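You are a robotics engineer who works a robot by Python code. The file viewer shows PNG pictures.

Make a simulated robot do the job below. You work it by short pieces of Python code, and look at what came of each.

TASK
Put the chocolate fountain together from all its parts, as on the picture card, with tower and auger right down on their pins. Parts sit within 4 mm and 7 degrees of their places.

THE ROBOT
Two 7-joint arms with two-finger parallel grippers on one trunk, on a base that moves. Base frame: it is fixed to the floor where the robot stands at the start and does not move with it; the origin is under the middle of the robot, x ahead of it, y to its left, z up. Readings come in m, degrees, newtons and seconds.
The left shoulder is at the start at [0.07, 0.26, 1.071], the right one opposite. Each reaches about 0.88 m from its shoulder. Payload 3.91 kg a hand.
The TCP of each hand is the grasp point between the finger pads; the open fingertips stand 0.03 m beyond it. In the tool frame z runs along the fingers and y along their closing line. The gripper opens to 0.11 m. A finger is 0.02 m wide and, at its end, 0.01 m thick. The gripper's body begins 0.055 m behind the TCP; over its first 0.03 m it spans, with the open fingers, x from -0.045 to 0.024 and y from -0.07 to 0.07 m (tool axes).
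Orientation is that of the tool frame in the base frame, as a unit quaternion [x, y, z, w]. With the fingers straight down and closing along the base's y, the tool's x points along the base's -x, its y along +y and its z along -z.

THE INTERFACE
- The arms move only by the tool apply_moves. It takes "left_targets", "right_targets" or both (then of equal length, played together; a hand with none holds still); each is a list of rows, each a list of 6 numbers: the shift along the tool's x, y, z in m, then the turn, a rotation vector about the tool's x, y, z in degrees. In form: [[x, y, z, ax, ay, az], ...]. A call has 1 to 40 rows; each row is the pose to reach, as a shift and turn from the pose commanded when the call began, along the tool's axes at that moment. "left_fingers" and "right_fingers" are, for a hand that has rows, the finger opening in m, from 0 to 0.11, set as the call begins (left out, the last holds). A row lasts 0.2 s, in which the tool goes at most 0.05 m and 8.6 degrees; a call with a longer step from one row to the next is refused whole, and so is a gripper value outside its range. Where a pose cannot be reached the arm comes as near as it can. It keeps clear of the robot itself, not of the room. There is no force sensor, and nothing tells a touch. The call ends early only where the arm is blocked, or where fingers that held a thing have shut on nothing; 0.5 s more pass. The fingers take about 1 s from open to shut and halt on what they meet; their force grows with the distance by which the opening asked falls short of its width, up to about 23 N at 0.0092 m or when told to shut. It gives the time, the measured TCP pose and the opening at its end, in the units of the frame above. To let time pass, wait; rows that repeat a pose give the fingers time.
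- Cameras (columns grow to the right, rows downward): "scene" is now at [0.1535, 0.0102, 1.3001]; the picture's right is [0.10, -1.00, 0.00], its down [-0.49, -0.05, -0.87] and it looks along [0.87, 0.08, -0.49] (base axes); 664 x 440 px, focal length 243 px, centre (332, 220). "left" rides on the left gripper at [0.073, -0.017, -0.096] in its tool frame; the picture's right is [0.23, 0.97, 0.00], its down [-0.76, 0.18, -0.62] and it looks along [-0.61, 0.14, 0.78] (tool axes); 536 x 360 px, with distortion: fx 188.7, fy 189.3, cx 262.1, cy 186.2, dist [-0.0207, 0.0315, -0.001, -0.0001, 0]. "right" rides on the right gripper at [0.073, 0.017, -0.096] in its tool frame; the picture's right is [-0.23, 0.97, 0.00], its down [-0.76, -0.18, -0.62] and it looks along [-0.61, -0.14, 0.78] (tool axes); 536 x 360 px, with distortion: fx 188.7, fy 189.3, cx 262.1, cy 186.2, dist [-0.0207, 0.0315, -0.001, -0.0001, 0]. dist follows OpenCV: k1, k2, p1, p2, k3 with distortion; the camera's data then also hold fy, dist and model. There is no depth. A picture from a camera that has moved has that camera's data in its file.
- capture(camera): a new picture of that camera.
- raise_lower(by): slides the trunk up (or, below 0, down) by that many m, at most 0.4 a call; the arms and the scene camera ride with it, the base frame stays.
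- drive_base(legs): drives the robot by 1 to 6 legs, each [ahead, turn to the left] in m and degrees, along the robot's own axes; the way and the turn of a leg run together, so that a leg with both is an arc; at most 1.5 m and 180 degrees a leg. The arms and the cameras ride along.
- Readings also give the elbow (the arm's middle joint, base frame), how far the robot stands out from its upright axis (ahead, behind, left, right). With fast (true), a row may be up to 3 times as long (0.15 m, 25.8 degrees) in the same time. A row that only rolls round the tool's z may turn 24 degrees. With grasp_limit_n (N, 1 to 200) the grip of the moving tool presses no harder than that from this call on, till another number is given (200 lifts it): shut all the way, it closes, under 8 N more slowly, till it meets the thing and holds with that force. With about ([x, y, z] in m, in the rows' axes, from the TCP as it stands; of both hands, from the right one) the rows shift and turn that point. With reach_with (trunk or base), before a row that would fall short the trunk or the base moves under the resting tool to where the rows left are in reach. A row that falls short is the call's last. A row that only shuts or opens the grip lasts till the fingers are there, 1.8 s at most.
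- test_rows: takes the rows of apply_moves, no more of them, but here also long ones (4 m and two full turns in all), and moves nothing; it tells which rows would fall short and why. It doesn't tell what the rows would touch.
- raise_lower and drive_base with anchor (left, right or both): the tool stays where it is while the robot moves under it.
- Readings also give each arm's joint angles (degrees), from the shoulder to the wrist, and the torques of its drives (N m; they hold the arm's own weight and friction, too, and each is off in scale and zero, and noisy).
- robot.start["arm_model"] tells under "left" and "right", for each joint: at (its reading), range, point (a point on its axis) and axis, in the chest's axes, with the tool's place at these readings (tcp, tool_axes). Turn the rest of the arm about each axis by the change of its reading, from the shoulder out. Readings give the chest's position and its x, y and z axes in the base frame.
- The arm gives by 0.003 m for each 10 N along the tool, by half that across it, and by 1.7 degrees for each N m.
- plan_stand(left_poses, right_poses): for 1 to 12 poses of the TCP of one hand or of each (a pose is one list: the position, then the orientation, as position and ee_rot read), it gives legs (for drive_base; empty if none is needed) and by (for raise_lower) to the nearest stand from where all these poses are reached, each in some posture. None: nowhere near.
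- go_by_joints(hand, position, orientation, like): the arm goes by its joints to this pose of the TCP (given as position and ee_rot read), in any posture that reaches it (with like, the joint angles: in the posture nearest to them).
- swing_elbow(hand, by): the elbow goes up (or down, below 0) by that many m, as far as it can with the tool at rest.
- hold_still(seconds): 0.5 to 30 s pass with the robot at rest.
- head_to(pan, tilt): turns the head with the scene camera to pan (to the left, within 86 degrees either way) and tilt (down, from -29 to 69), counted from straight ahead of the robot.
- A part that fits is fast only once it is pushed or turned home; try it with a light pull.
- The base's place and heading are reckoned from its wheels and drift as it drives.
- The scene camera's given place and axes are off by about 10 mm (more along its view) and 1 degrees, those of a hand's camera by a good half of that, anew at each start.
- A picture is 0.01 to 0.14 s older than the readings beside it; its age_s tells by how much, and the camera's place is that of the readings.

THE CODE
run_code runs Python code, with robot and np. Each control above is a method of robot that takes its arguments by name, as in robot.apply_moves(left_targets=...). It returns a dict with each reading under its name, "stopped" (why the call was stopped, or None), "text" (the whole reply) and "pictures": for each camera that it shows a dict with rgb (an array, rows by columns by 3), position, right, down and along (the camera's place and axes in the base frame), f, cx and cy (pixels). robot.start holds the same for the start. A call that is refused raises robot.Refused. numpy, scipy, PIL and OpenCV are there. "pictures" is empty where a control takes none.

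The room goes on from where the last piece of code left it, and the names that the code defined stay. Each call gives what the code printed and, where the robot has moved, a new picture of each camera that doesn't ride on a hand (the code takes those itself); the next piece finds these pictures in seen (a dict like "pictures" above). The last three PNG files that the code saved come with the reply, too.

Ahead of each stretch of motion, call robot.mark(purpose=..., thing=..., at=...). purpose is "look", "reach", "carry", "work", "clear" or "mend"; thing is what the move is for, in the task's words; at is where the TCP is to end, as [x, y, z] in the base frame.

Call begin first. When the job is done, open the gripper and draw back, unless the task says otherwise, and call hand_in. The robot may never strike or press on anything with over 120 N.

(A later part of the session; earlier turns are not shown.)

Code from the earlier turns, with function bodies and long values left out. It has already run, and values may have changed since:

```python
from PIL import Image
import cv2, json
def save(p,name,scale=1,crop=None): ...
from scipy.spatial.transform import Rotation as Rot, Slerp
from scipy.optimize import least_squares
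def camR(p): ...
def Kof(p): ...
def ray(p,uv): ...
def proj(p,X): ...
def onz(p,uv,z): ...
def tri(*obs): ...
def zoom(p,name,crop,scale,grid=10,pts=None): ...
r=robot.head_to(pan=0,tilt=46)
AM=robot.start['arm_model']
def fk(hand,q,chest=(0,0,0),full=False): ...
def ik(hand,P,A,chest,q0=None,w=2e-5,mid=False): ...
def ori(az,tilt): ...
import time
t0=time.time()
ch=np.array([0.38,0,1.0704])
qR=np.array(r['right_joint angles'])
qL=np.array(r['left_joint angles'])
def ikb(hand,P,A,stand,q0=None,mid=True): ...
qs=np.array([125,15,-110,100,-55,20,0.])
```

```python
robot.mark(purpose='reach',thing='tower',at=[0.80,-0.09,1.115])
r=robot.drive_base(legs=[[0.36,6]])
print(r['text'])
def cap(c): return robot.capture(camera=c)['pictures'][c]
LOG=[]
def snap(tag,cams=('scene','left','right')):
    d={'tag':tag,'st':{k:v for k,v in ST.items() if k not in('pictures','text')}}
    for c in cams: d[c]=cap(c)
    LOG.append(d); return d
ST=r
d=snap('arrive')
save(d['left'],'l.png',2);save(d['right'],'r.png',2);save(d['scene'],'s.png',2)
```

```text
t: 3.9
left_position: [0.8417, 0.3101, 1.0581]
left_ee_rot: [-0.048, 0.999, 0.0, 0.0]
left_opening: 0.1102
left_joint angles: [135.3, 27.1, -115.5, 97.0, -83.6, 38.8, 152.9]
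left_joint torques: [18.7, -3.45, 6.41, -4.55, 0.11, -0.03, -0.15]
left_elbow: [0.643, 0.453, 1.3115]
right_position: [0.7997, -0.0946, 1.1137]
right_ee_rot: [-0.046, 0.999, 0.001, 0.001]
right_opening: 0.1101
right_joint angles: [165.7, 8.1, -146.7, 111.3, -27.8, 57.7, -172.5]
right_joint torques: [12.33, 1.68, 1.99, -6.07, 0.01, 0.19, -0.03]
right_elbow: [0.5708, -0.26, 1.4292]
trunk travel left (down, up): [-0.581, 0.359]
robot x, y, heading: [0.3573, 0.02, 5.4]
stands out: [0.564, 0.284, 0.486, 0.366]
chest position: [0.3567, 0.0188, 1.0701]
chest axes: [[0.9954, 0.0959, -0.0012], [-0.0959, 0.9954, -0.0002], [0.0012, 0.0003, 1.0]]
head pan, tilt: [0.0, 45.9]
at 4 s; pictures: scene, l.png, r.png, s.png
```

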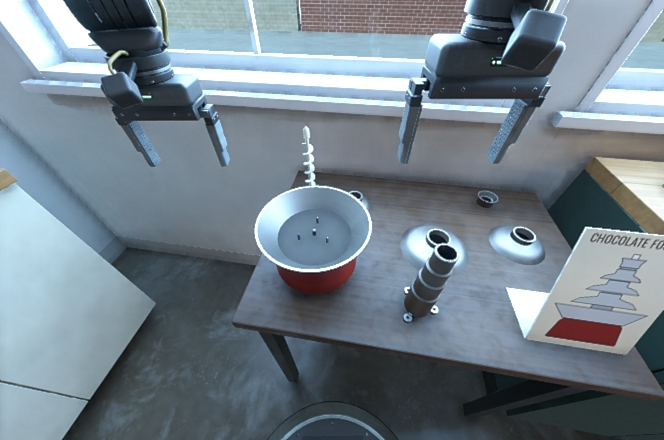

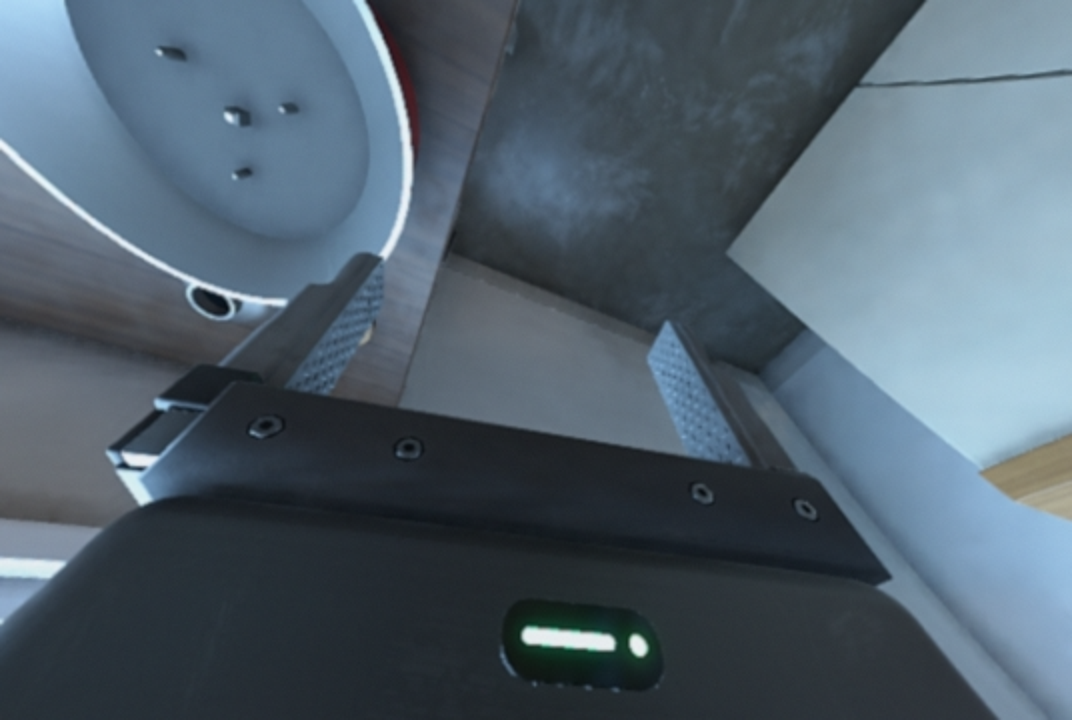

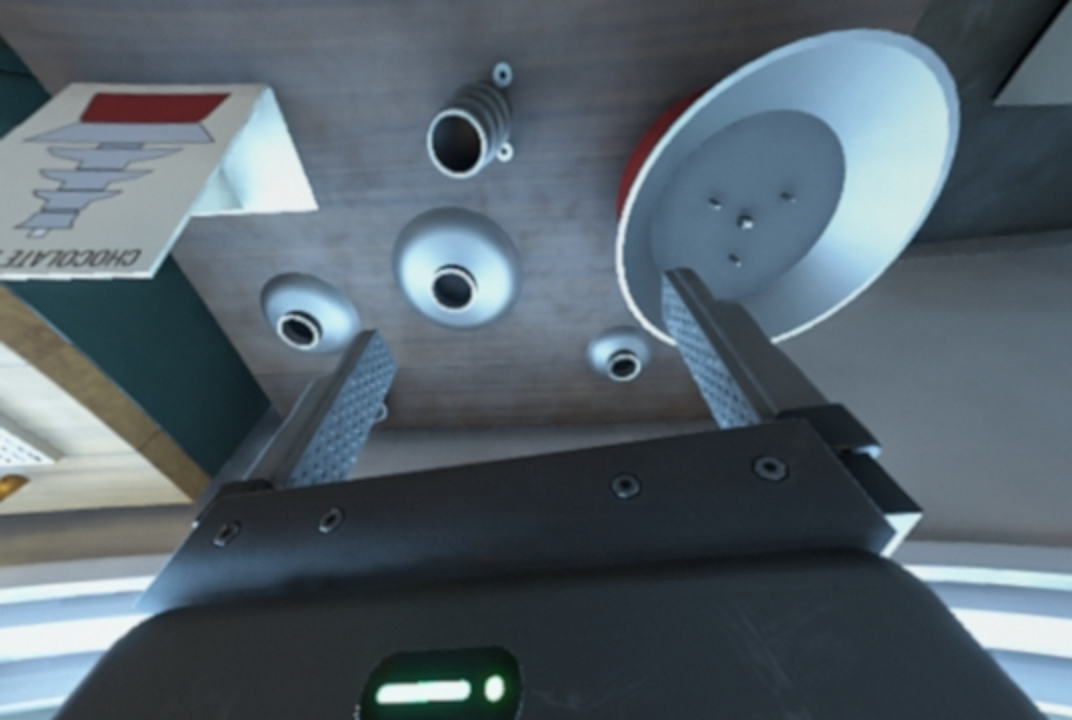

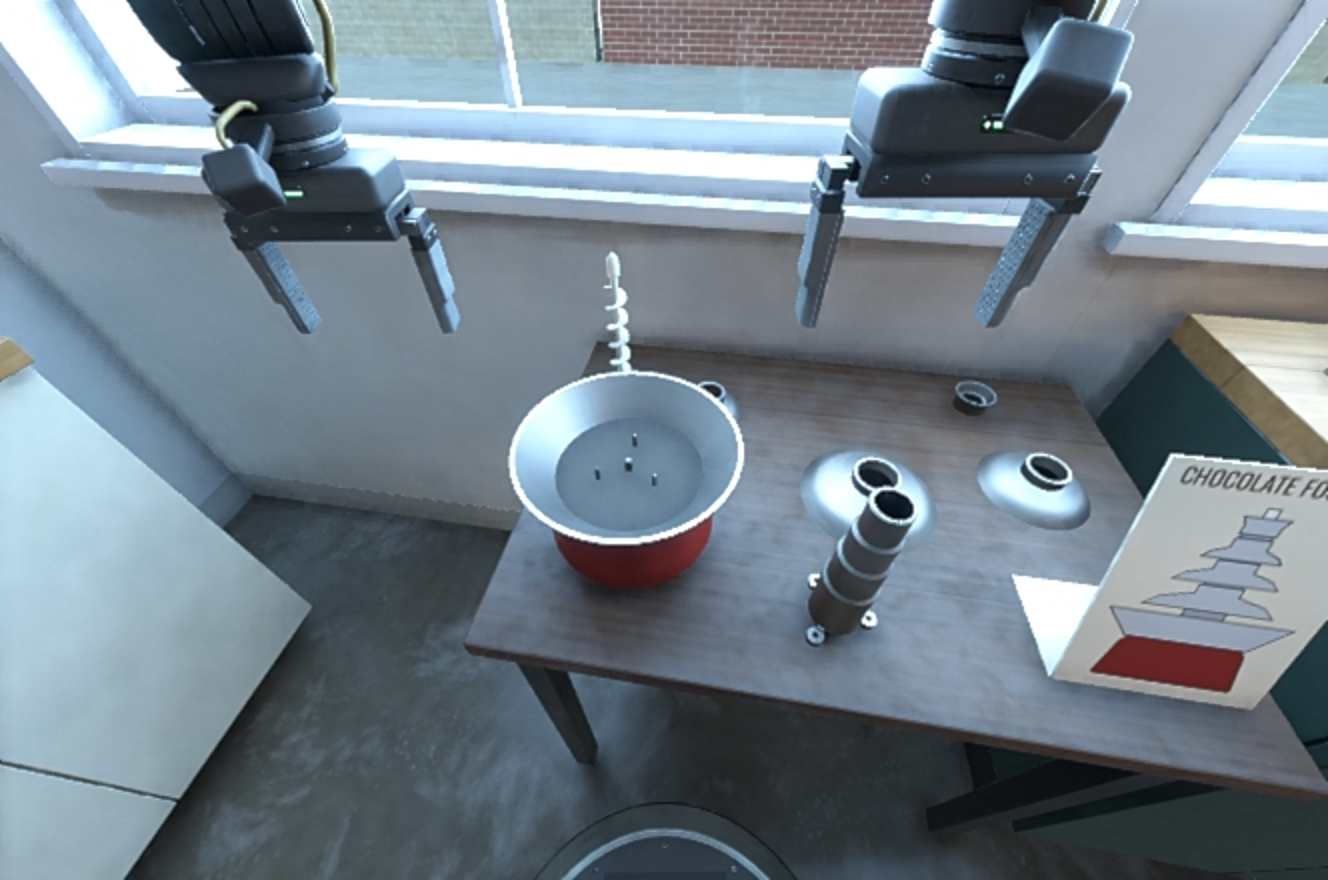

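```python
def cap(c,n=4):
    ps=[robot.capture(camera=c)['pictures'][c] for _ in range(n)]
    p=dict(ps[-1]); st=np.array([q['rgb'] for q in ps],float); p['f32']=st.mean(0).astype(np.float32); p['rgb']=np.clip(p['f32']+.5,0,255).astype(np.uint8); p['noise']=st.std(0).mean()
    return p
LOG.clear(); d=snap('arrive'); A0=d
print([d[c]['noise'] for c in ('scene','left','right')])
zoom(d['left'],'l.png',(70,10,160,100),11)
zoom(d['right'],'r.png',(345,85,405,145),15)
zoom(d['scene'],'s.png',(285,205,345,255),16)
```

```text
[np.float64(0.5982232747443252), np.float64(2.884823141273785), np.float64(3.6476913445610717)]
at 4 s; pictures: l.png, r.png, s.png
```

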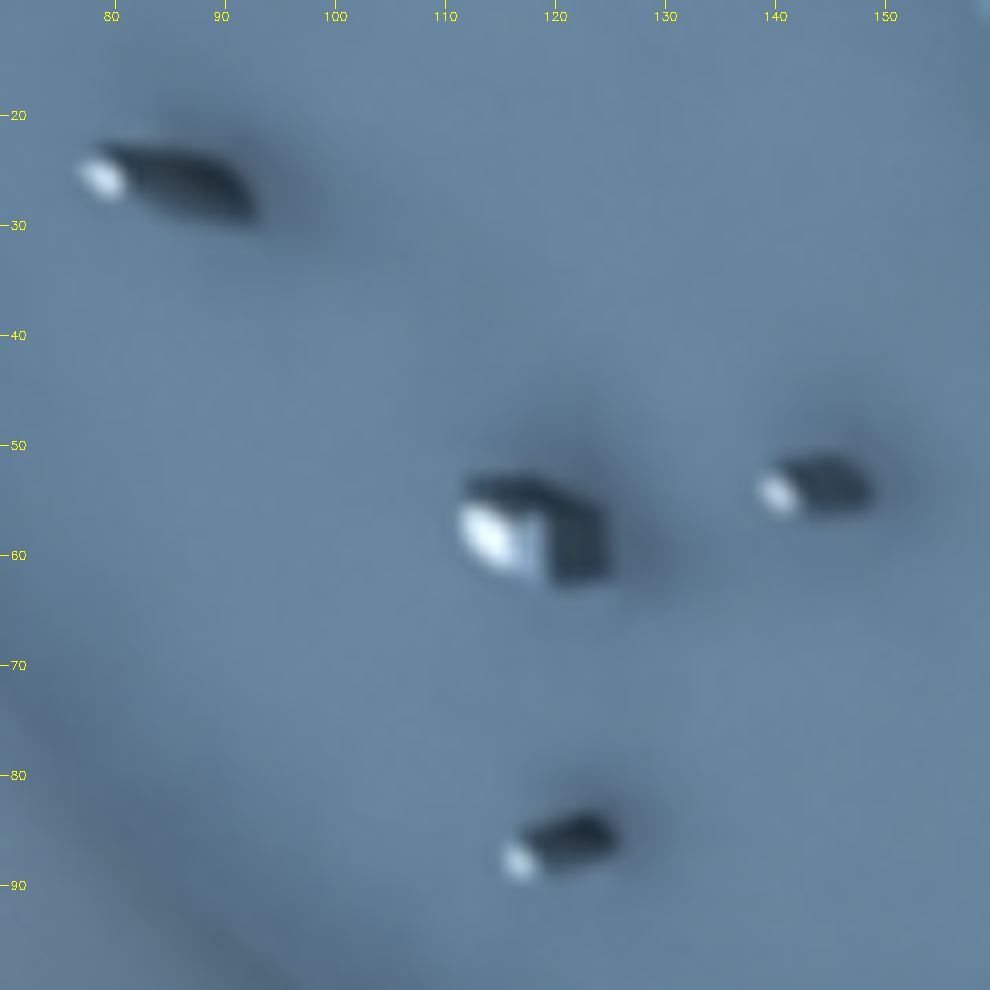

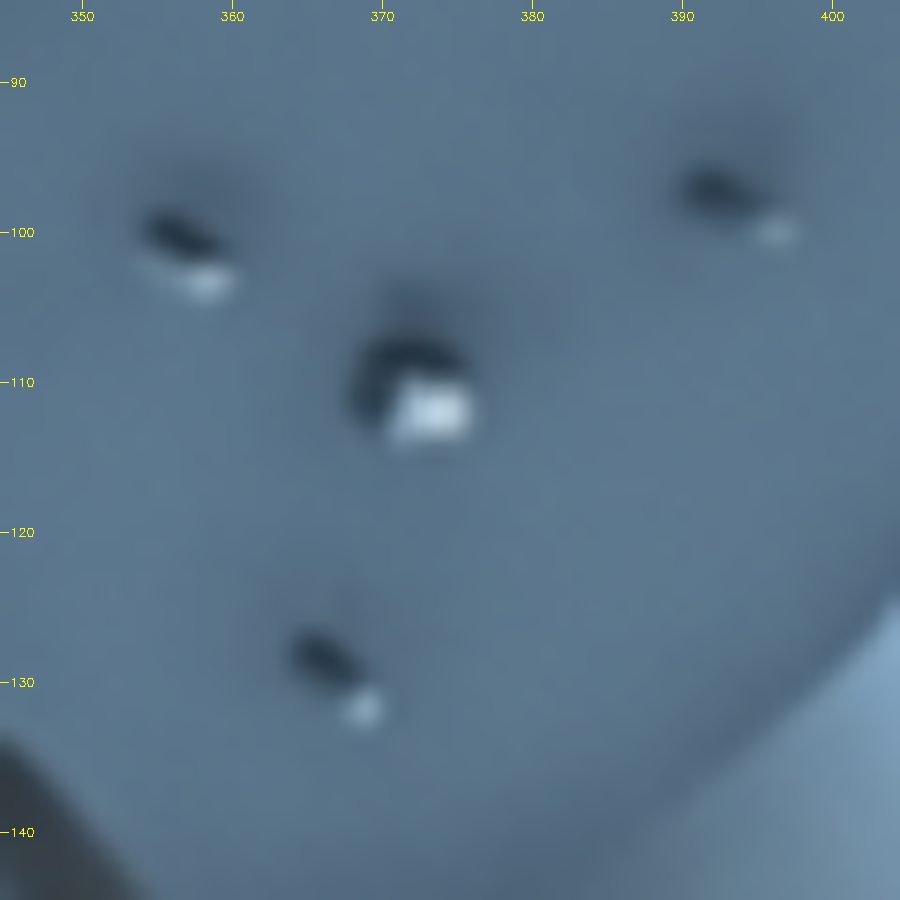

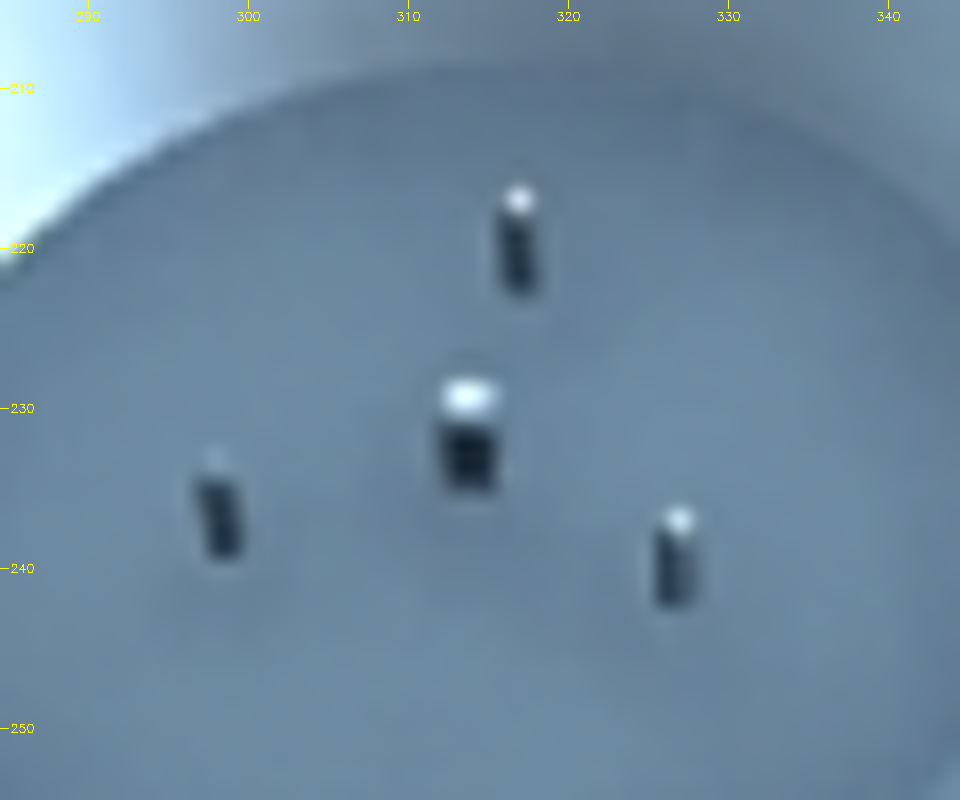

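```python
zoom(d['right'],'r.png',(185,20,275,170),7)
zoom(d['scene'],'s.png',(390,180,664,360),5)
zoom(d['scene'],'s2.png',(285,120,380,215),10)
```

```text
at 4 s; pictures: r.png, s.png, s2.png
```

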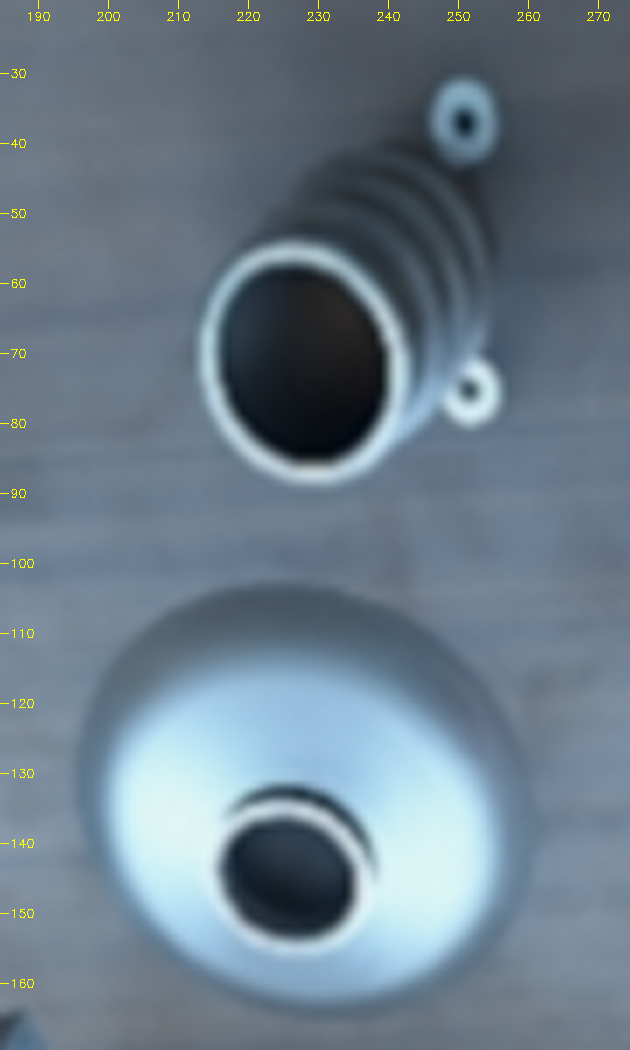

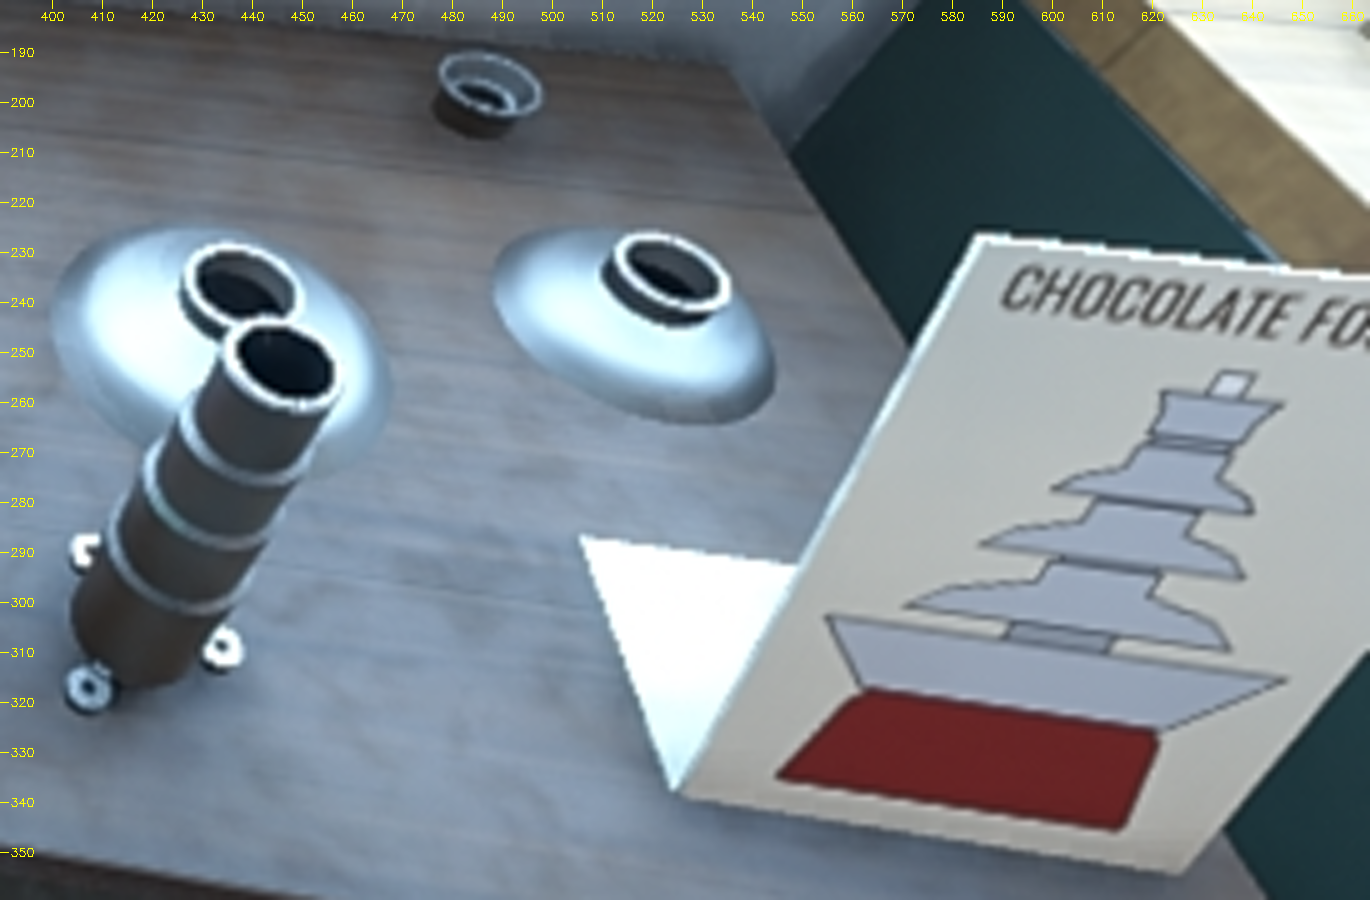

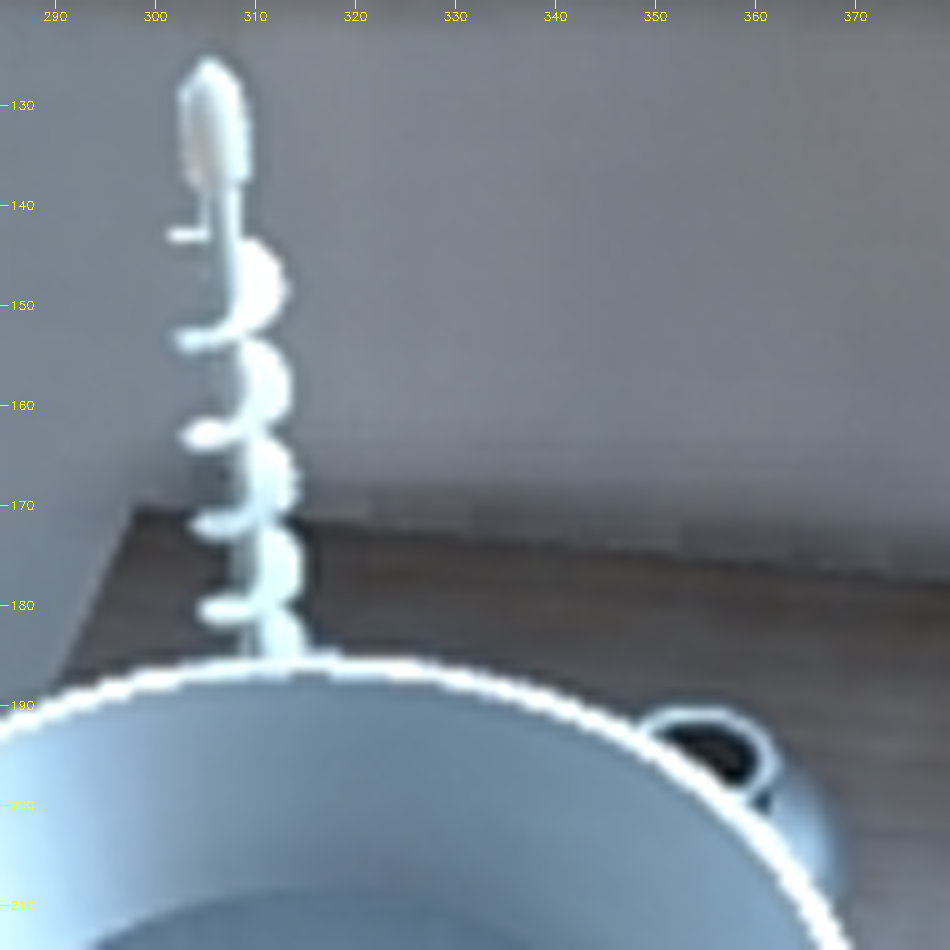

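```python
def zoomim(p,crop,scale,grid=10,pts=None,gain=None):
    x0,y0,x1,y1=[int(v) for v in crop]
    a=p.get('f32',p['rgb']).astype(np.float32)
    a=cv2.copyMakeBorder(a,200,200,200,200,cv2.BORDER_CONSTANT)[y0+200:y1+200,x0+200:x1+200]
    if gain=='auto':
        lo,hi=np.percentile(a,[.2,99.8]); a=(a-lo)/(hi-lo)*255
    elif gain: a=255*(np.clip(a,0,255)/255)**gain
    im=np.ascontiguousarray(np.clip(cv2.resize(a,None,fx=scale,fy=scale,interpolation=cv2.INTER_CUBIC),0,255).astype(np.uint8))
    if grid:
        for x in range((x0//grid+1)*grid,x1,grid):
            X=int((x-x0+.5)*scale); cv2.line(im,(X,0),(X,8),(255,255,0),1); cv2.putText(im,str(x),(X-12,20),0,.4,(255,255,0),1)
        for y in range((y0//grid+1)*grid,y1,grid):
            Y=int((y-y0+.5)*scale); cv2.line(im,(0,Y),(8,Y),(255,255,0),1); cv2.putText(im,str(y),(10,Y+4),0,.4,(255,255,0),1)
    if pts is not None:
        groups=pts if isinstance(pts,tuple) else (pts,)
        for g,col in zip(groups,((255,0,0),(0,255,0),(255,0,255),(255,255,0))):
          for u,v in g:
            if abs(u)<2000 and abs(v)<2000: cv2.circle(im,(int(round((u-x0+.5)*scale-.5)),int(round((v-y0+.5)*scale-.5))),1,col,-1)
    return im
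def tile(name,ims,cols=None):
    cols=cols or len(ims); h=max(i.shape[0] for i in ims); w=max(i.shape[1] for i in ims); rows=-(-len(ims)//cols)
    T=np.zeros((rows*h,cols*w,3),np.uint8)
    for k,i in enumerate(ims): T[k//cols*h:k//cols*h+i.shape[0],k%cols*w:k%cols*w+i.shape[1]]=i
    Image.fromarray(T).save(name)
def pose(st,h): return np.array(st[h+'_position'],float),Rot.from_quat(st[h+'_ee_rot']).as_matrix()
print(ST['right_ee_rot'],ST['right_position'])
def tips(st,h):
    P,A=pose(st,h); o=st[h+'_opening']/2
    return np.array([P+A@np.array([sx*.01,sy*(o+t),.03]) for sy in(-1,1) for sx in(-1,1) for t in (0,.01)])
tl=proj(d['left'],tips(ST,'left'));tr=proj(d['right'],tips(ST,'right'))
tile('a.png',[zoomim(d['left'],(150,115,210,175),10,pts=tl),zoomim(d['left'],(310,150,370,210),10,pts=tl),zoomim(d['right'],(150,155,210,215),10,pts=tr),zoomim(d['right'],(320,125,380,185),10,pts=tr)],2)
ts=proj(d['scene'],np.r_[tips(ST,'left'),tips(ST,'right')])
tile('b.png',[zoomim(d['scene'],(100,80,250,175),7,pts=ts),zoomim(d['scene'],(390,70,555,170),7,pts=ts)],1)
```

```text
[-0.046, 0.999, 0.001, 0.001] [0.7997, -0.0946, 1.1137]
at 4 s; pictures: a.png, b.png
```

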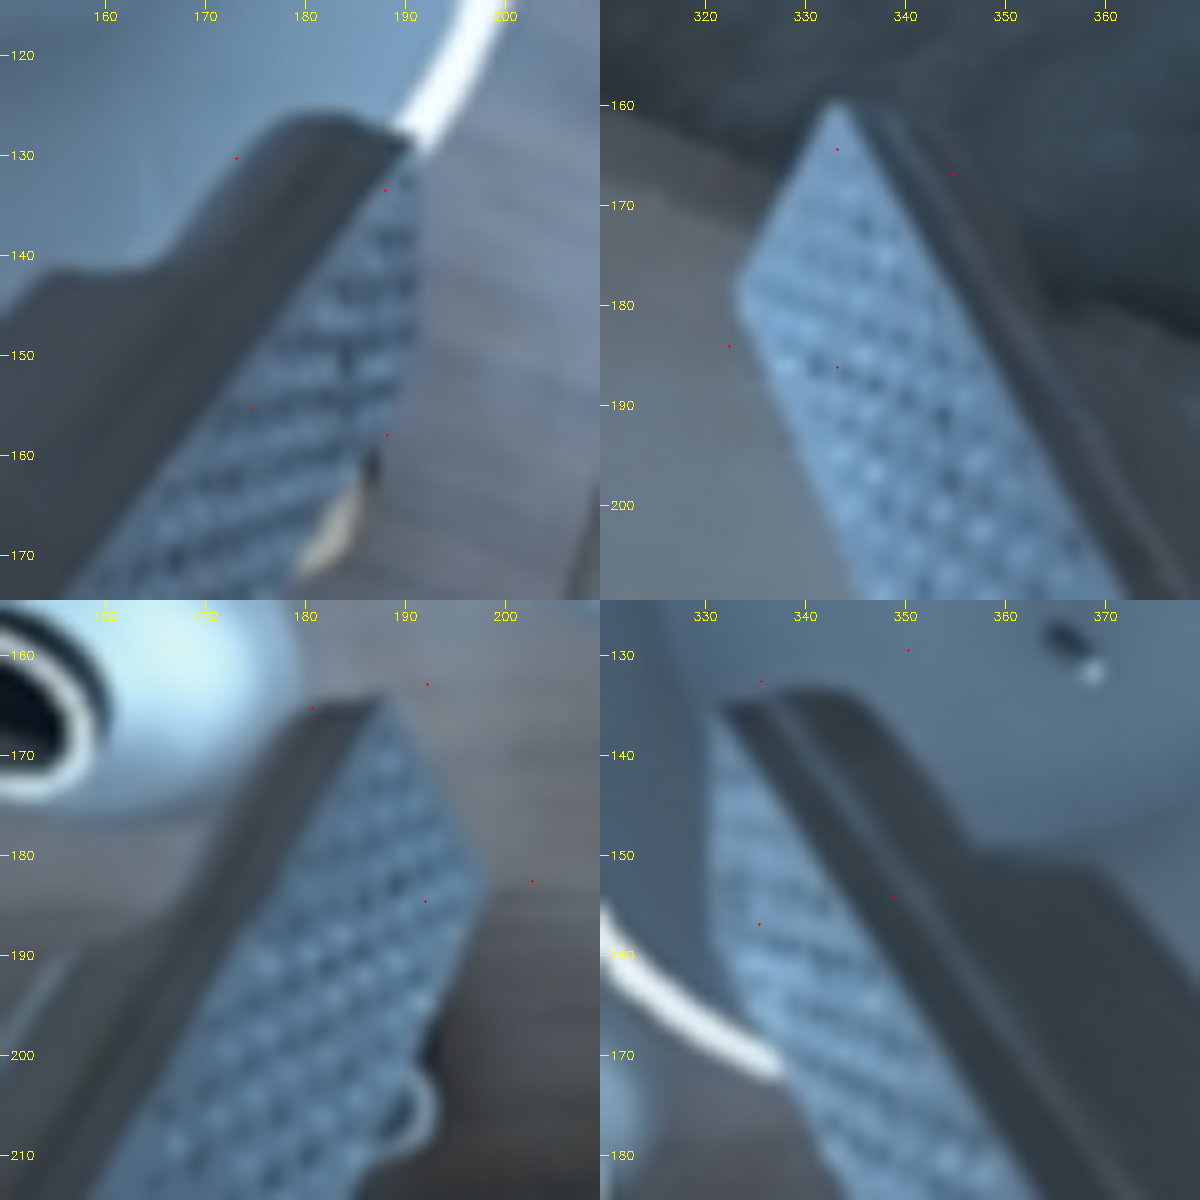

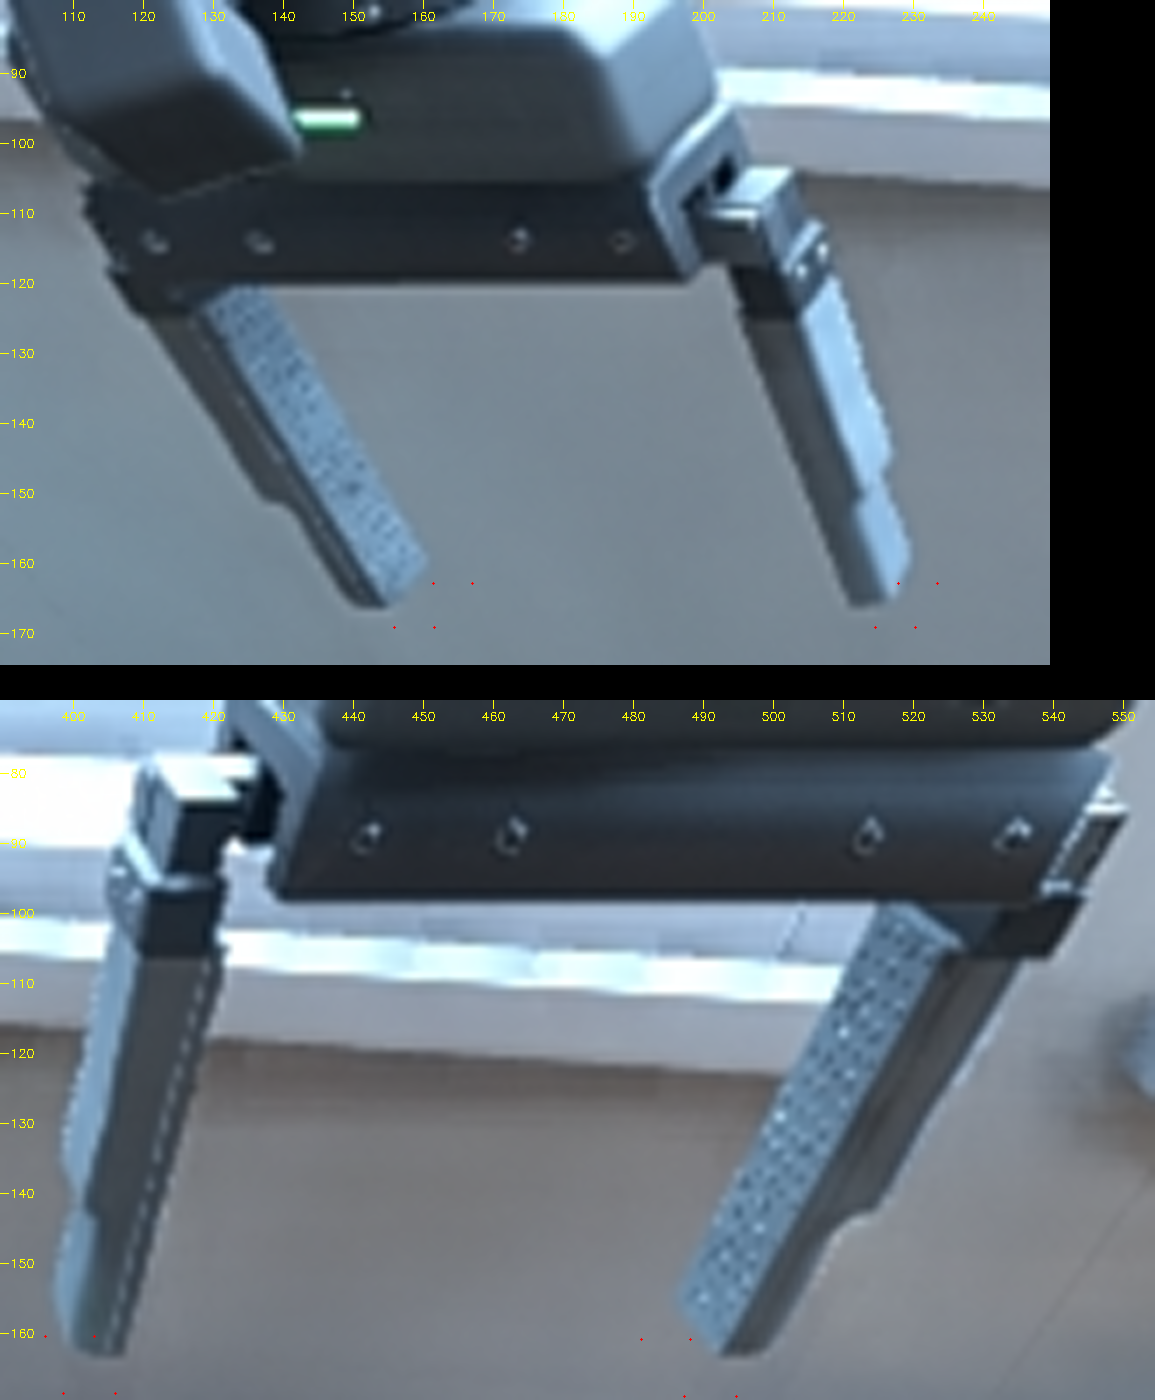

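```python
from scipy.ndimage import map_coordinates, gaussian_filter
def fproj(p,X):
    Y=(np.atleast_2d(X)-p['position'])@camR(p); x=Y[:,0]/Y[:,2]; y=Y[:,1]/Y[:,2]
    if p.get('dist') is not None:
        k1,k2,p1,p2,k3=p['dist']; r2=x*x+y*y; g=1+k1*r2+k2*r2*r2
        x,y=x*g+2*p1*x*y+p2*(r2+2*x*x), y*g+p1*(r2+2*y*y)+2*p2*x*y
    return np.c_[p['f']*x+p['cx'],p.get('fy',p['f'])*y+p['cy']]
def rays(p,uv):
    uv=np.atleast_2d(uv).astype(float); xd=(uv[:,0]-p['cx'])/p['f']; yd=(uv[:,1]-p['cy'])/p.get('fy',p['f']); x,y=xd.copy(),yd.copy()
    if p.get('dist') is not None:
        k1,k2,p1,p2,k3=p['dist']
        for _ in range(25):
            r2=x*x+y*y; g=1+k1*r2+k2*r2*r2
            xn,yn=(xd-2*p1*x*y-p2*(r2+2*x*x))/g,(yd-p1*(r2+2*y*y)-2*p2*x*y)/g
            x=.3*x+.7*xn; y=.3*y+.7*yn
    return np.c_[x,y,np.ones_like(x)]@camR(p).T
def corr(p,c):
    R=camR(p); U,_,Vt=np.linalg.svd(R); R=U@Vt; R2=R@Rot.from_rotvec(c[3:6]).as_matrix(); q=dict(p)
    q['position']=p['position']+R@c[:3]; q['right'],q['down'],q['along']=R2.T; return q
def circ(c,r,ang,A=np.eye(3)):
    a=np.radians(ang); return np.array(c)+r*np.c_[np.cos(a),np.sin(a),0*a]@A.T
def circres(p,uv,c,r,A=np.eye(3)):
    v=rays(p,uv)@A; o=(p['position']-np.array(c))@A; X=o+v*(-o[2]/v[:,2])[:,None]; a=np.degrees(np.arctan2(X[:,1],X[:,0]))
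    u=fproj(p,circ(c,r,a,A)); t=fproj(p,circ(c,r,a+.5,A))-u; t/=np.linalg.norm(t,axis=1)[:,None]; e=uv-u
    return e[:,0]*t[:,1]-e[:,1]*t[:,0]
def gray(p): return p.get('f32',p['rgb']).astype(float).mean(2)
def trace(p,c,r,ang,w=3,mode='ridge',A=np.eye(3),minv=3,G=None):
    G=gray(p) if G is None else G
    ang=np.array(ang,float); u=fproj(p,circ(c,r,ang,A)); t=fproj(p,circ(c,r,ang+.5,A))-u; t/=np.linalg.norm(t,axis=1)[:,None]; n=np.c_[t[:,1],-t[:,0]]
    n*=np.sign(((u-fproj(p,np.array(c)))*n).sum(1))[:,None]
    s=np.arange(-w-3,w+3.01,.05); out=[]
    for a,b in zip(u,n):
        if not(3<a[0]<G.shape[1]-4 and 3<a[1]<G.shape[0]-4): continue
        pts=a+s[:,None]*b; x0,y0=np.maximum(np.floor(pts.min(0)).astype(int)-5,0)
        g=map_coordinates(G[y0:y0+int(2*w)+20,x0:x0+int(2*w)+20],[pts[:,1]-y0,pts[:,0]-x0],order=3,mode='nearest')
        if mode=='ridge': f=-gaussian_filter(g,16,order=2,mode='nearest',truncate=6)*400
        elif mode=='out_dark': f=-gaussian_filter(g,8,order=1,mode='nearest')*20
        elif mode=='out_bright': f=gaussian_filter(g,8,order=1,mode='nearest')*20
        else: f=abs(gaussian_filter(g,8,order=1,mode='nearest')*20)
        f[abs(s)>w]=-1e9; k=f.argmax()
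        if abs(s[k])<w-.1 and f[k]>minv: out.append(pts[k])
    return np.array(out).reshape(-1,2)
class BA:
    def __init__(s): s.v={};s.pri={};s.obs={}
    def add(s,n,v,sig=None):
        s.v[n]=np.atleast_1d(np.array(v,float))
        if sig is not None: s.pri[n]=(s.v[n].copy(),np.array(sig,float))
        else: s.pri.pop(n,None)
    def solve(s,free=None,show=True,use=None):
        ks=free or list(s.v); x0=np.concatenate([s.v[k] for k in ks]); ob={k:f for k,f in s.obs.items() if use is None or k in use}
        def un(x):
            V=dict(s.v);i=0
            for k in ks: n=len(s.v[k]);V[k]=x[i:i+n];i+=n
            return V
        def f(x):
            V=un(x); return np.concatenate([np.ravel(o(V)) for o in ob.values()]+[(V[k]-m)/sg for k,(m,sg) in s.pri.items() if k in ks])
        so=least_squares(f,x0,loss='soft_l1',f_scale=2,x_scale='jac',max_nfev=30); s.v=un(so.x)
        s.sd={k:v for k,v in un(np.sqrt(np.diag(np.linalg.pinv(so.jac.T@so.jac)))).items() if k in ks}
        if show:
            for k in ks: print(k,s.v[k].round(4),'+-',s.sd[k].round(4))
            print({k:round(float(np.sqrt(np.mean(np.ravel(o(s.v))**2))),2) for k,o in ob.items()})
B=BA()
B.add('scene',np.zeros(6),[.01,.01,.015,.017,.017,.017]);B.add('left',np.zeros(6),[.005]*3+[.01]*3);B.add('right',np.zeros(6),[.005]*3+[.01]*3)
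def C(d,c,V=None): return corr(d[c],(V or B.v)[c])
sl=[(132.3,212.8),(203.8,223.3),(350.8,246.3),(402.8,254.3)];sr=[(113.3,266.8),(165.3,259.8),(312.3,242.8),(384.8,233.8)]
tile('a.png',[zoomim(d[c],(int(u)-12,int(v)-12,int(u)+13,int(v)+13),12,grid=5,pts=[(u,v)],gain='auto') for c,l in(('left',sl),('right',sr)) for u,v in l],4)
for n,o in dict(p1=((d['scene'],(326.9,237)),(d['left'],(79,25.7)),(d['right'],(358.5,103.2))),p2=((d['scene'],(298,233.4)),(d['left'],(140.3,54.4)),(d['right'],(396.3,100))),p3=((d['scene'],(316.9,216.9)),(d['left'],(116.7,87.8)),(d['right'],(368.8,131.7))),
  pc=((d['scene'],(313.7,229.3)),(d['left'],(114,58.3)),(d['right'],(373.8,112))),f1=((d['scene'],(407.3,317.2)),(d['right'],(250.9,36.8))),f2=((d['scene'],(407.3,289.7)),(d['right'],(251.7,75.4))),tt=((d['scene'],(446,252.5)),(d['right'],(228,71.5))),
  A=((d['scene'],(438,236.5)),(d['right'],(226,145))),Bt=((d['scene'],(524,234)),(d['right'],(148,164.5))),Ct=((d['scene'],(355,195)),(d['right'],(311.5,183)),(d['left'],(105,150.5)))).items(): print(n,tri(*o))
```

```text
p1 (array([0.8415, 0.0769, 0.853 ]), [array([0. , 1.7]), array([-1.7,  3.7]), array([ 1.4, -0.7])])
p2 (array([0.8445, 0.1417, 0.855 ]), [array([0.5, 1.6]), array([-1.2,  3.6]), array([ 2.2, -1.1])])
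p3 (array([0.8982, 0.1065, 0.8554]), [array([0.4, 2. ]), array([-1.7,  3.4]), array([ 1.7, -0.6])])
pc (array([0.8612, 0.1085, 0.8533]), [array([0.5, 1.7]), array([-1.2,  3.4]), array([ 1.9, -0.8])])
f1 (array([ 0.7238, -0.1069,  0.7541]), [array([-0.4, -0.2]), array([-0.5, -0.2])])
f2 (array([ 0.7864, -0.1147,  0.7574]), [array([0.2, 0.1]), array([0.2, 0.1])])
tt (array([ 0.7523, -0.1301,  0.9496]), [array([-0.2, -0.1]), array([-0.3, -0.1])])
A (array([ 0.9099, -0.1933,  0.8102]), [array([0.5, 0.2]), array([0.5, 0.2])])
Bt (array([ 0.9279, -0.3941,  0.8222]), [array([-1.2,  0. ]), array([-1.1,  0.1])])
Ct (array([1.0781, 0.0158, 0.7766]), [array([0.2, 2.5]), array([1.1, 0.5]), array([-1.9,  2.2])])
at 4 s; pictures: a.png
```

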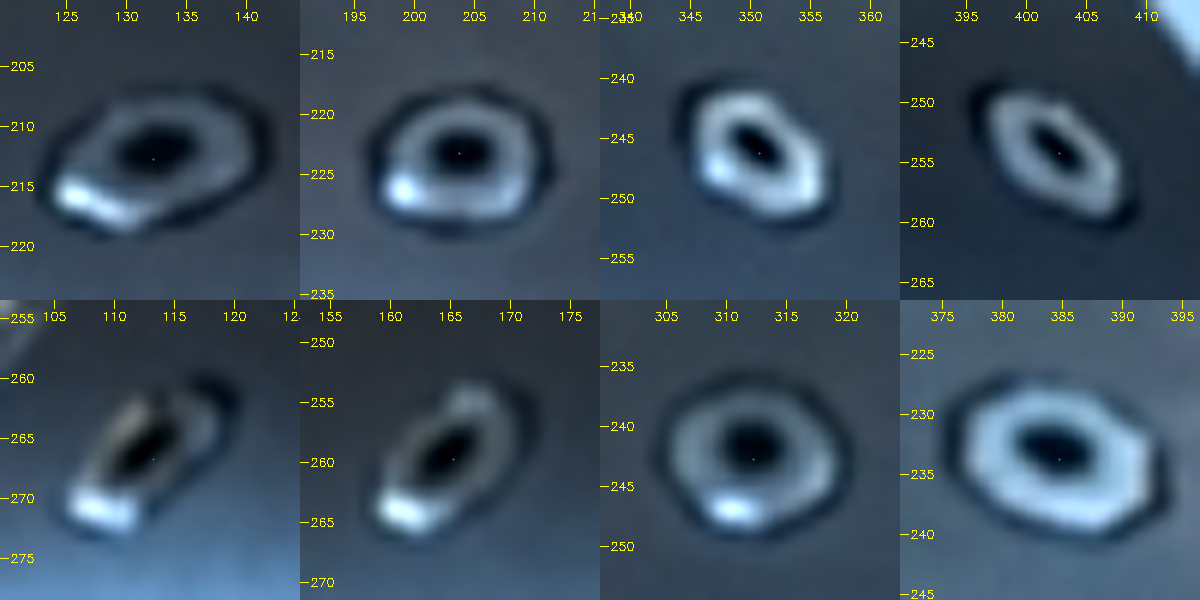

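```python
sl=[(132.4,212.2),(203.7,222.9),(350.4,245.7),(402.4,253.8)];sr=[(112.8,266.1),(164.8,259.2),(312.1,242.0),(384.2,232.9)]
B.add('screw',[.02,-.063,.027,.049],[.01]*4);B.add('tip',[.01,.03],[.0007,.0007])
def scr(V): x,z,a,b=V['screw']; return np.array([[x,-b,z],[x,-a,z],[x,a,z],[x,b,z]])
def tip(V,o=.0551): x,z=V['tip']; return np.array([[x,-o,z],[-x,-o,z],[x,o,z],[-x,o,z]])
def w(st,h,X): P,A=pose(st,h); return P+np.atleast_2d(X)@A.T
def pobs(n,d,c,fX,uv,sig=.4): B.obs[n]=lambda V,uv=np.array(uv,float):(fproj(C(d,c,V),fX(V))-uv)/sig
st0=A0['st']
pobs('Lscr',A0,'left',lambda V:w(st0,'left',scr(V)),sl,.5);pobs('Rscr',A0,'right',lambda V:w(st0,'right',scr(V)),sr,.5)
pobs('Ltip',A0,'left',lambda V:w(st0,'left',tip(V)),[(191.5,128.5),(191.5,152),(333,159),(322.5,179)],.6)
pobs('Rtip',A0,'right',lambda V:w(st0,'right',tip(V)),[(188,164),(198.7,182.7),(330.3,134.5),(330.3,158)],.6)
pobs('SLscr',A0,'scene',lambda V:w(st0,'left',scr(V)),[(188.5,113.8),(173.7,113.8),(136.5,113.8),(121.7,113.8)])
pobs('SRscr',A0,'scene',lambda V:w(st0,'right',scr(V)),[(534.5,89),(513.7,89),(462.5,89),(441.8,89)])
pobs('SLtip',A0,'scene',lambda V:w(st0,'left',tip(V)[[0,2,3]]),[(221,166.2),(155.5,166.3),(160.8,160.3)],.5)
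pobs('SRtip',A0,'scene',lambda V:w(st0,'right',tip(V)[[0,1,2]]),[(492,163.3),(486,155.5),(407,163.3)],.5)
B.add('base',[.861,.109]);B.add('pins',[.037,-2,.854]);B.add('pcz',[.853]);B.add('rim',[.115,.89])
B.add('tow',[.752,-.13]);B.add('feet',[.037,22,.755]);B.add('ttop',[.018,.95])
def pinsX(V): return circ([*V['base'],V['pins'][2]],V['pins'][0],V['pins'][1]+np.array([240,120,0]))
def pcX(V): return np.array([[*V['base'],V['pcz'][0]]])
def feetX(V): return circ([*V['tow'],V['feet'][2]],V['feet'][0],V['feet'][1]+np.array([120,0,240]))
pobs('Spins',A0,'scene',lambda V:np.r_[pinsX(V),pcX(V)],[(326.9,237),(298,233.6),(316.9,216.9),(313.7,229.3)])
pobs('Lpins',A0,'left',lambda V:np.r_[pinsX(V),pcX(V)],[(79,25.2),(140.3,54),(116.7,87.5),(114,58)],.6)
pobs('Rpins',A0,'right',lambda V:np.r_[pinsX(V),pcX(V)],[(358.5,102.9),(396.3,99.7),(368.8,131.5),(373.8,111.8)])
pobs('Sfeet',A0,'scene',feetX,[(407.3,317.2),(407.3,289.7),(434,308.7)])
pobs('Rfeet',A0,'right',lambda V:feetX(V)[:2],[(250.9,36.8),(251.7,75.4)])
B.add('tA',[.91,-.193]);B.add('tAc',[.025,.80]);B.add('tB',[.94,-.41]);B.add('tBc',[.022,.79]);B.add('tC',[1.078,.016]);B.add('tCc',[.02,.777])
def ctr(a,b): return lambda V:np.array([[*V[a],V[b][1]]])
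for n,a,b,c,uv in (('1','tow','ttop','scene',(446,252.5)),('2','tow','ttop','right',(228,71.5)),('3','tA','tAc','scene',(438,236.5)),('4','tA','tAc','right',(226,145)),('5','tB','tBc','scene',(524,234)),('6','tB','tBc','right',(148,165)),('7','tC','tCc','scene',(355,195)),('8','tC','tCc','right',(311.5,183)),('9','tC','tCc','left',(105,150.5))):
    pobs('tmp'+n,A0,c,ctr(a,b),[uv],1)
def cobs(n,d,c,a,b,uv,sig=.4,eff=12):
    k=sig*max(1,np.sqrt(len(uv)/eff)); B.obs[n]=lambda V:circres(C(d,c,V),uv,[*V[a],V[b][1]],V[b][0])/k
cobs('Srim',A0,'scene','base','rim',np.array([(256,230),(370.5,226),(315,186.3),(313,270.5)]),1)
B.solve()
```

```text
code12:59: RuntimeWarning: invalid value encountered in sqrt
  s.sd={k:v for k,v in un(np.sqrt(np.diag(np.linalg.pinv(so.jac.T@so.jac)))).items() if k in ks}
scene [-0.0005  0.0029  0.0121 -0.0031  0.0025  0.0068] +- [0.0011 0.0016 0.0007 0.0041 0.0022 0.0015]
left [-0.0017  0.0058 -0.0039  0.0055  0.0033 -0.0051] +- [0.0003 0.0008 0.0007 0.0046 0.0029 0.002 ]
right [ 0.0043 -0.0014 -0.0016 -0.0053 -0.0015 -0.0096] +- [0.0003 0.0007 0.0007 0.0037 0.002  0.0019]
screw [ 0.0231 -0.0636  0.0252  0.0459] +- [0.0005 0.0008 0.0001 0.0002]
tip [0.0098 0.0301] +- [0.0002 0.0007]
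base [0.8598 0.107 ] +- [0.0011 0.0004]
pins [ 0.0369 -2.7389  0.8562] +- [0.0003 0.4069 0.0013]
pcz [0.8552] +- [0.0014]
rim [0.1222 0.88  ] +- [0.0012 0.0025]
tow [ 0.7541 -0.1283] +- [0.0013 0.0008]
feet [ 0.0373 22.0881  0.7474] +- [0.0004 0.6404 0.0029]
ttop [-58.1564   0.9406] +- [0.     0.0029]
tA [ 0.9221 -0.198 ] +- [0.0067 0.0042]
tAc [-32.1801   0.7877] +- [   nan 0.0102]
tB [ 0.9546 -0.4228] +- [0.0092 0.0111]
tBc [114.9692   0.783 ] +- [   nan 0.0127]
tC [1.0778 0.0163] +- [0.0039 0.0019]
tCc [20.9706  0.7764] +- [0.     0.0041]
{'Lscr': 0.33, 'Rscr': 0.54, 'Ltip': 0.77, 'Rtip': 0.77, 'SLscr': 0.6, 'SRscr': 0.4, 'SLtip': 0.61, 'SRtip': 1.09, 'Spins': 0.54, 'Lpins': 0.27, 'Rpins': 0.34, 'Sfeet': 0.53, 'Rfeet': 0.29, 'tmp1': 0.19, 'tmp2': 0.58, 'tmp3': 0.19, 'tmp4': 0.2, 'tmp5': 0.15, 'tmp6': 0.17, 'tmp7': 0.29, 'tmp8': 0.24, 'tmp9': 0.06, 'Srim': 0.23}
at 4 s; pictures: none, as the robot has not moved
```

```python
for k,r_ in (('ttop',.0185),('tAc',.026),('tBc',.023),('tCc',.02)): B.v[k][0]=r_
for i in range(1,10): B.obs.pop('tmp%d'%i)
full=np.arange(0,360,10);ims=[]
def addc(n,d,c,a,b,ang=full,w_=2,mode='ridge',sig=.4,show=True,minv=3):
    p=C(d,c); uv=trace(p,[*B.v[a],B.v[b][1]],B.v[b][0],ang,w_,mode,minv=minv)
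    if len(uv)==0: print('none',n); return
    cobs(n,d,c,a,b,uv,sig)
    lo,hi=uv.min(0),uv.max(0); m=(lo+hi)/2; h=int((hi-lo).max()/2+6); sc=300/(2*h)
    ims.append(zoomim(p,(int(m[0])-h,int(m[1])-h,int(m[0])+h,int(m[1])+h),sc,0,uv)); return uv
addc('Srim',A0,'scene','base','rim');addc('Lrim',A0,'left','base','rim',np.r_[-60:10:5,50:170:5],4);addc('Rrim',A0,'right','base','rim',np.r_[60:345:8],3)
for c in('scene','right'):
    addc(c+'tt',A0,c,'tow','ttop');addc(c+'A',A0,c,'tA','tAc',full if c=='right' else np.r_[-120:130:10]);addc(c+'B',A0,c,'tB','tBc')
addc('rC',A0,'right','tC','tCc');addc('sC',A0,'scene','tC','tCc',np.r_[-130:70:10]);addc('lC',A0,'left','tC','tCc',np.r_[-150:70:10])
B.add('cr',onz(C(A0,'scene'),(487.5,196.5),.765)[:2]);B.add('crc',[.026,.765],[1,.004]);addc('sCr',A0,'scene','cr','crc',w_=1.5)
B.solve();tile('a.png',ims,4)
```

```text
scene [-0.0014  0.0031  0.0119 -0.0029  0.0045  0.0077] +- [0.0008 0.001  0.0007 0.0022 0.0016 0.0011]
left [-0.0017  0.0057 -0.004   0.004   0.0031 -0.0051] +- [0.0002 0.0006 0.0007 0.0028 0.0021 0.0017]
right [ 0.0045 -0.0015 -0.0017 -0.0057 -0.0026 -0.0098] +- [0.0002 0.0006 0.0006 0.0021 0.0015 0.0014]
screw [ 0.0231 -0.0635  0.0252  0.0459] +- [0.0004 0.0008 0.0001 0.0002]
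tip [0.0098 0.0301] +- [0.0002 0.0007]
base [0.8598 0.1073] +- [0.0007 0.0003]
pins [ 0.0369 -2.7845  0.8561] +- [0.0003 0.4147 0.0012]
pcz [0.855] +- [0.0014]
rim [0.1231 0.8809] +- [0.0002 0.0011]
tow [ 0.754  -0.1289] +- [0.0005 0.0004]
feet [ 0.0374 21.87    0.7464] +- [0.0004 0.6261 0.002 ]
ttop [0.0168 0.942 ] +- [0.0001 0.0012]
tA [ 0.9247 -0.201 ] +- [0.0016 0.0012]
tAc [0.027  0.7836] +- [0.0003 0.0026]
tB [ 0.9605 -0.4286] +- [0.0026 0.0032]
tBc [0.0241 0.7776] +- [0.0003 0.0036]
tC [1.0789 0.0161] +- [0.0019 0.0005]
tCc [0.0208 0.776 ] +- [0.0003 0.002 ]
cr [ 1.1233 -0.3982] +- [0.0055 0.0038]
crc [0.0272 0.765 ] +- [0.0005 0.004 ]
{'Lscr': 0.38, 'Rscr': 0.46, 'Ltip': 0.82, 'Rtip': 0.74, 'SLscr': 0.52, 'SRscr': 0.54, 'SLtip': 0.57, 'SRtip': 1.22, 'Spins': 0.52, 'Lpins': 0.37, 'Rpins': 0.91, 'Sfeet': 0.68, 'Rfeet': 0.37, 'Srim': 0.29, 'Lrim': 1.05, 'Rrim': 0.84, 'scenett': 0.27, 'sceneA': 0.2, 'sceneB': 0.14, 'righttt': 0.17, 'rightA': 0.16, 'rightB': 0.2, 'rC': 0.17, 'sC': 0.28, 'lC': 0.16, 'sCr': 0.19}
at 4 s; pictures: a.png
```

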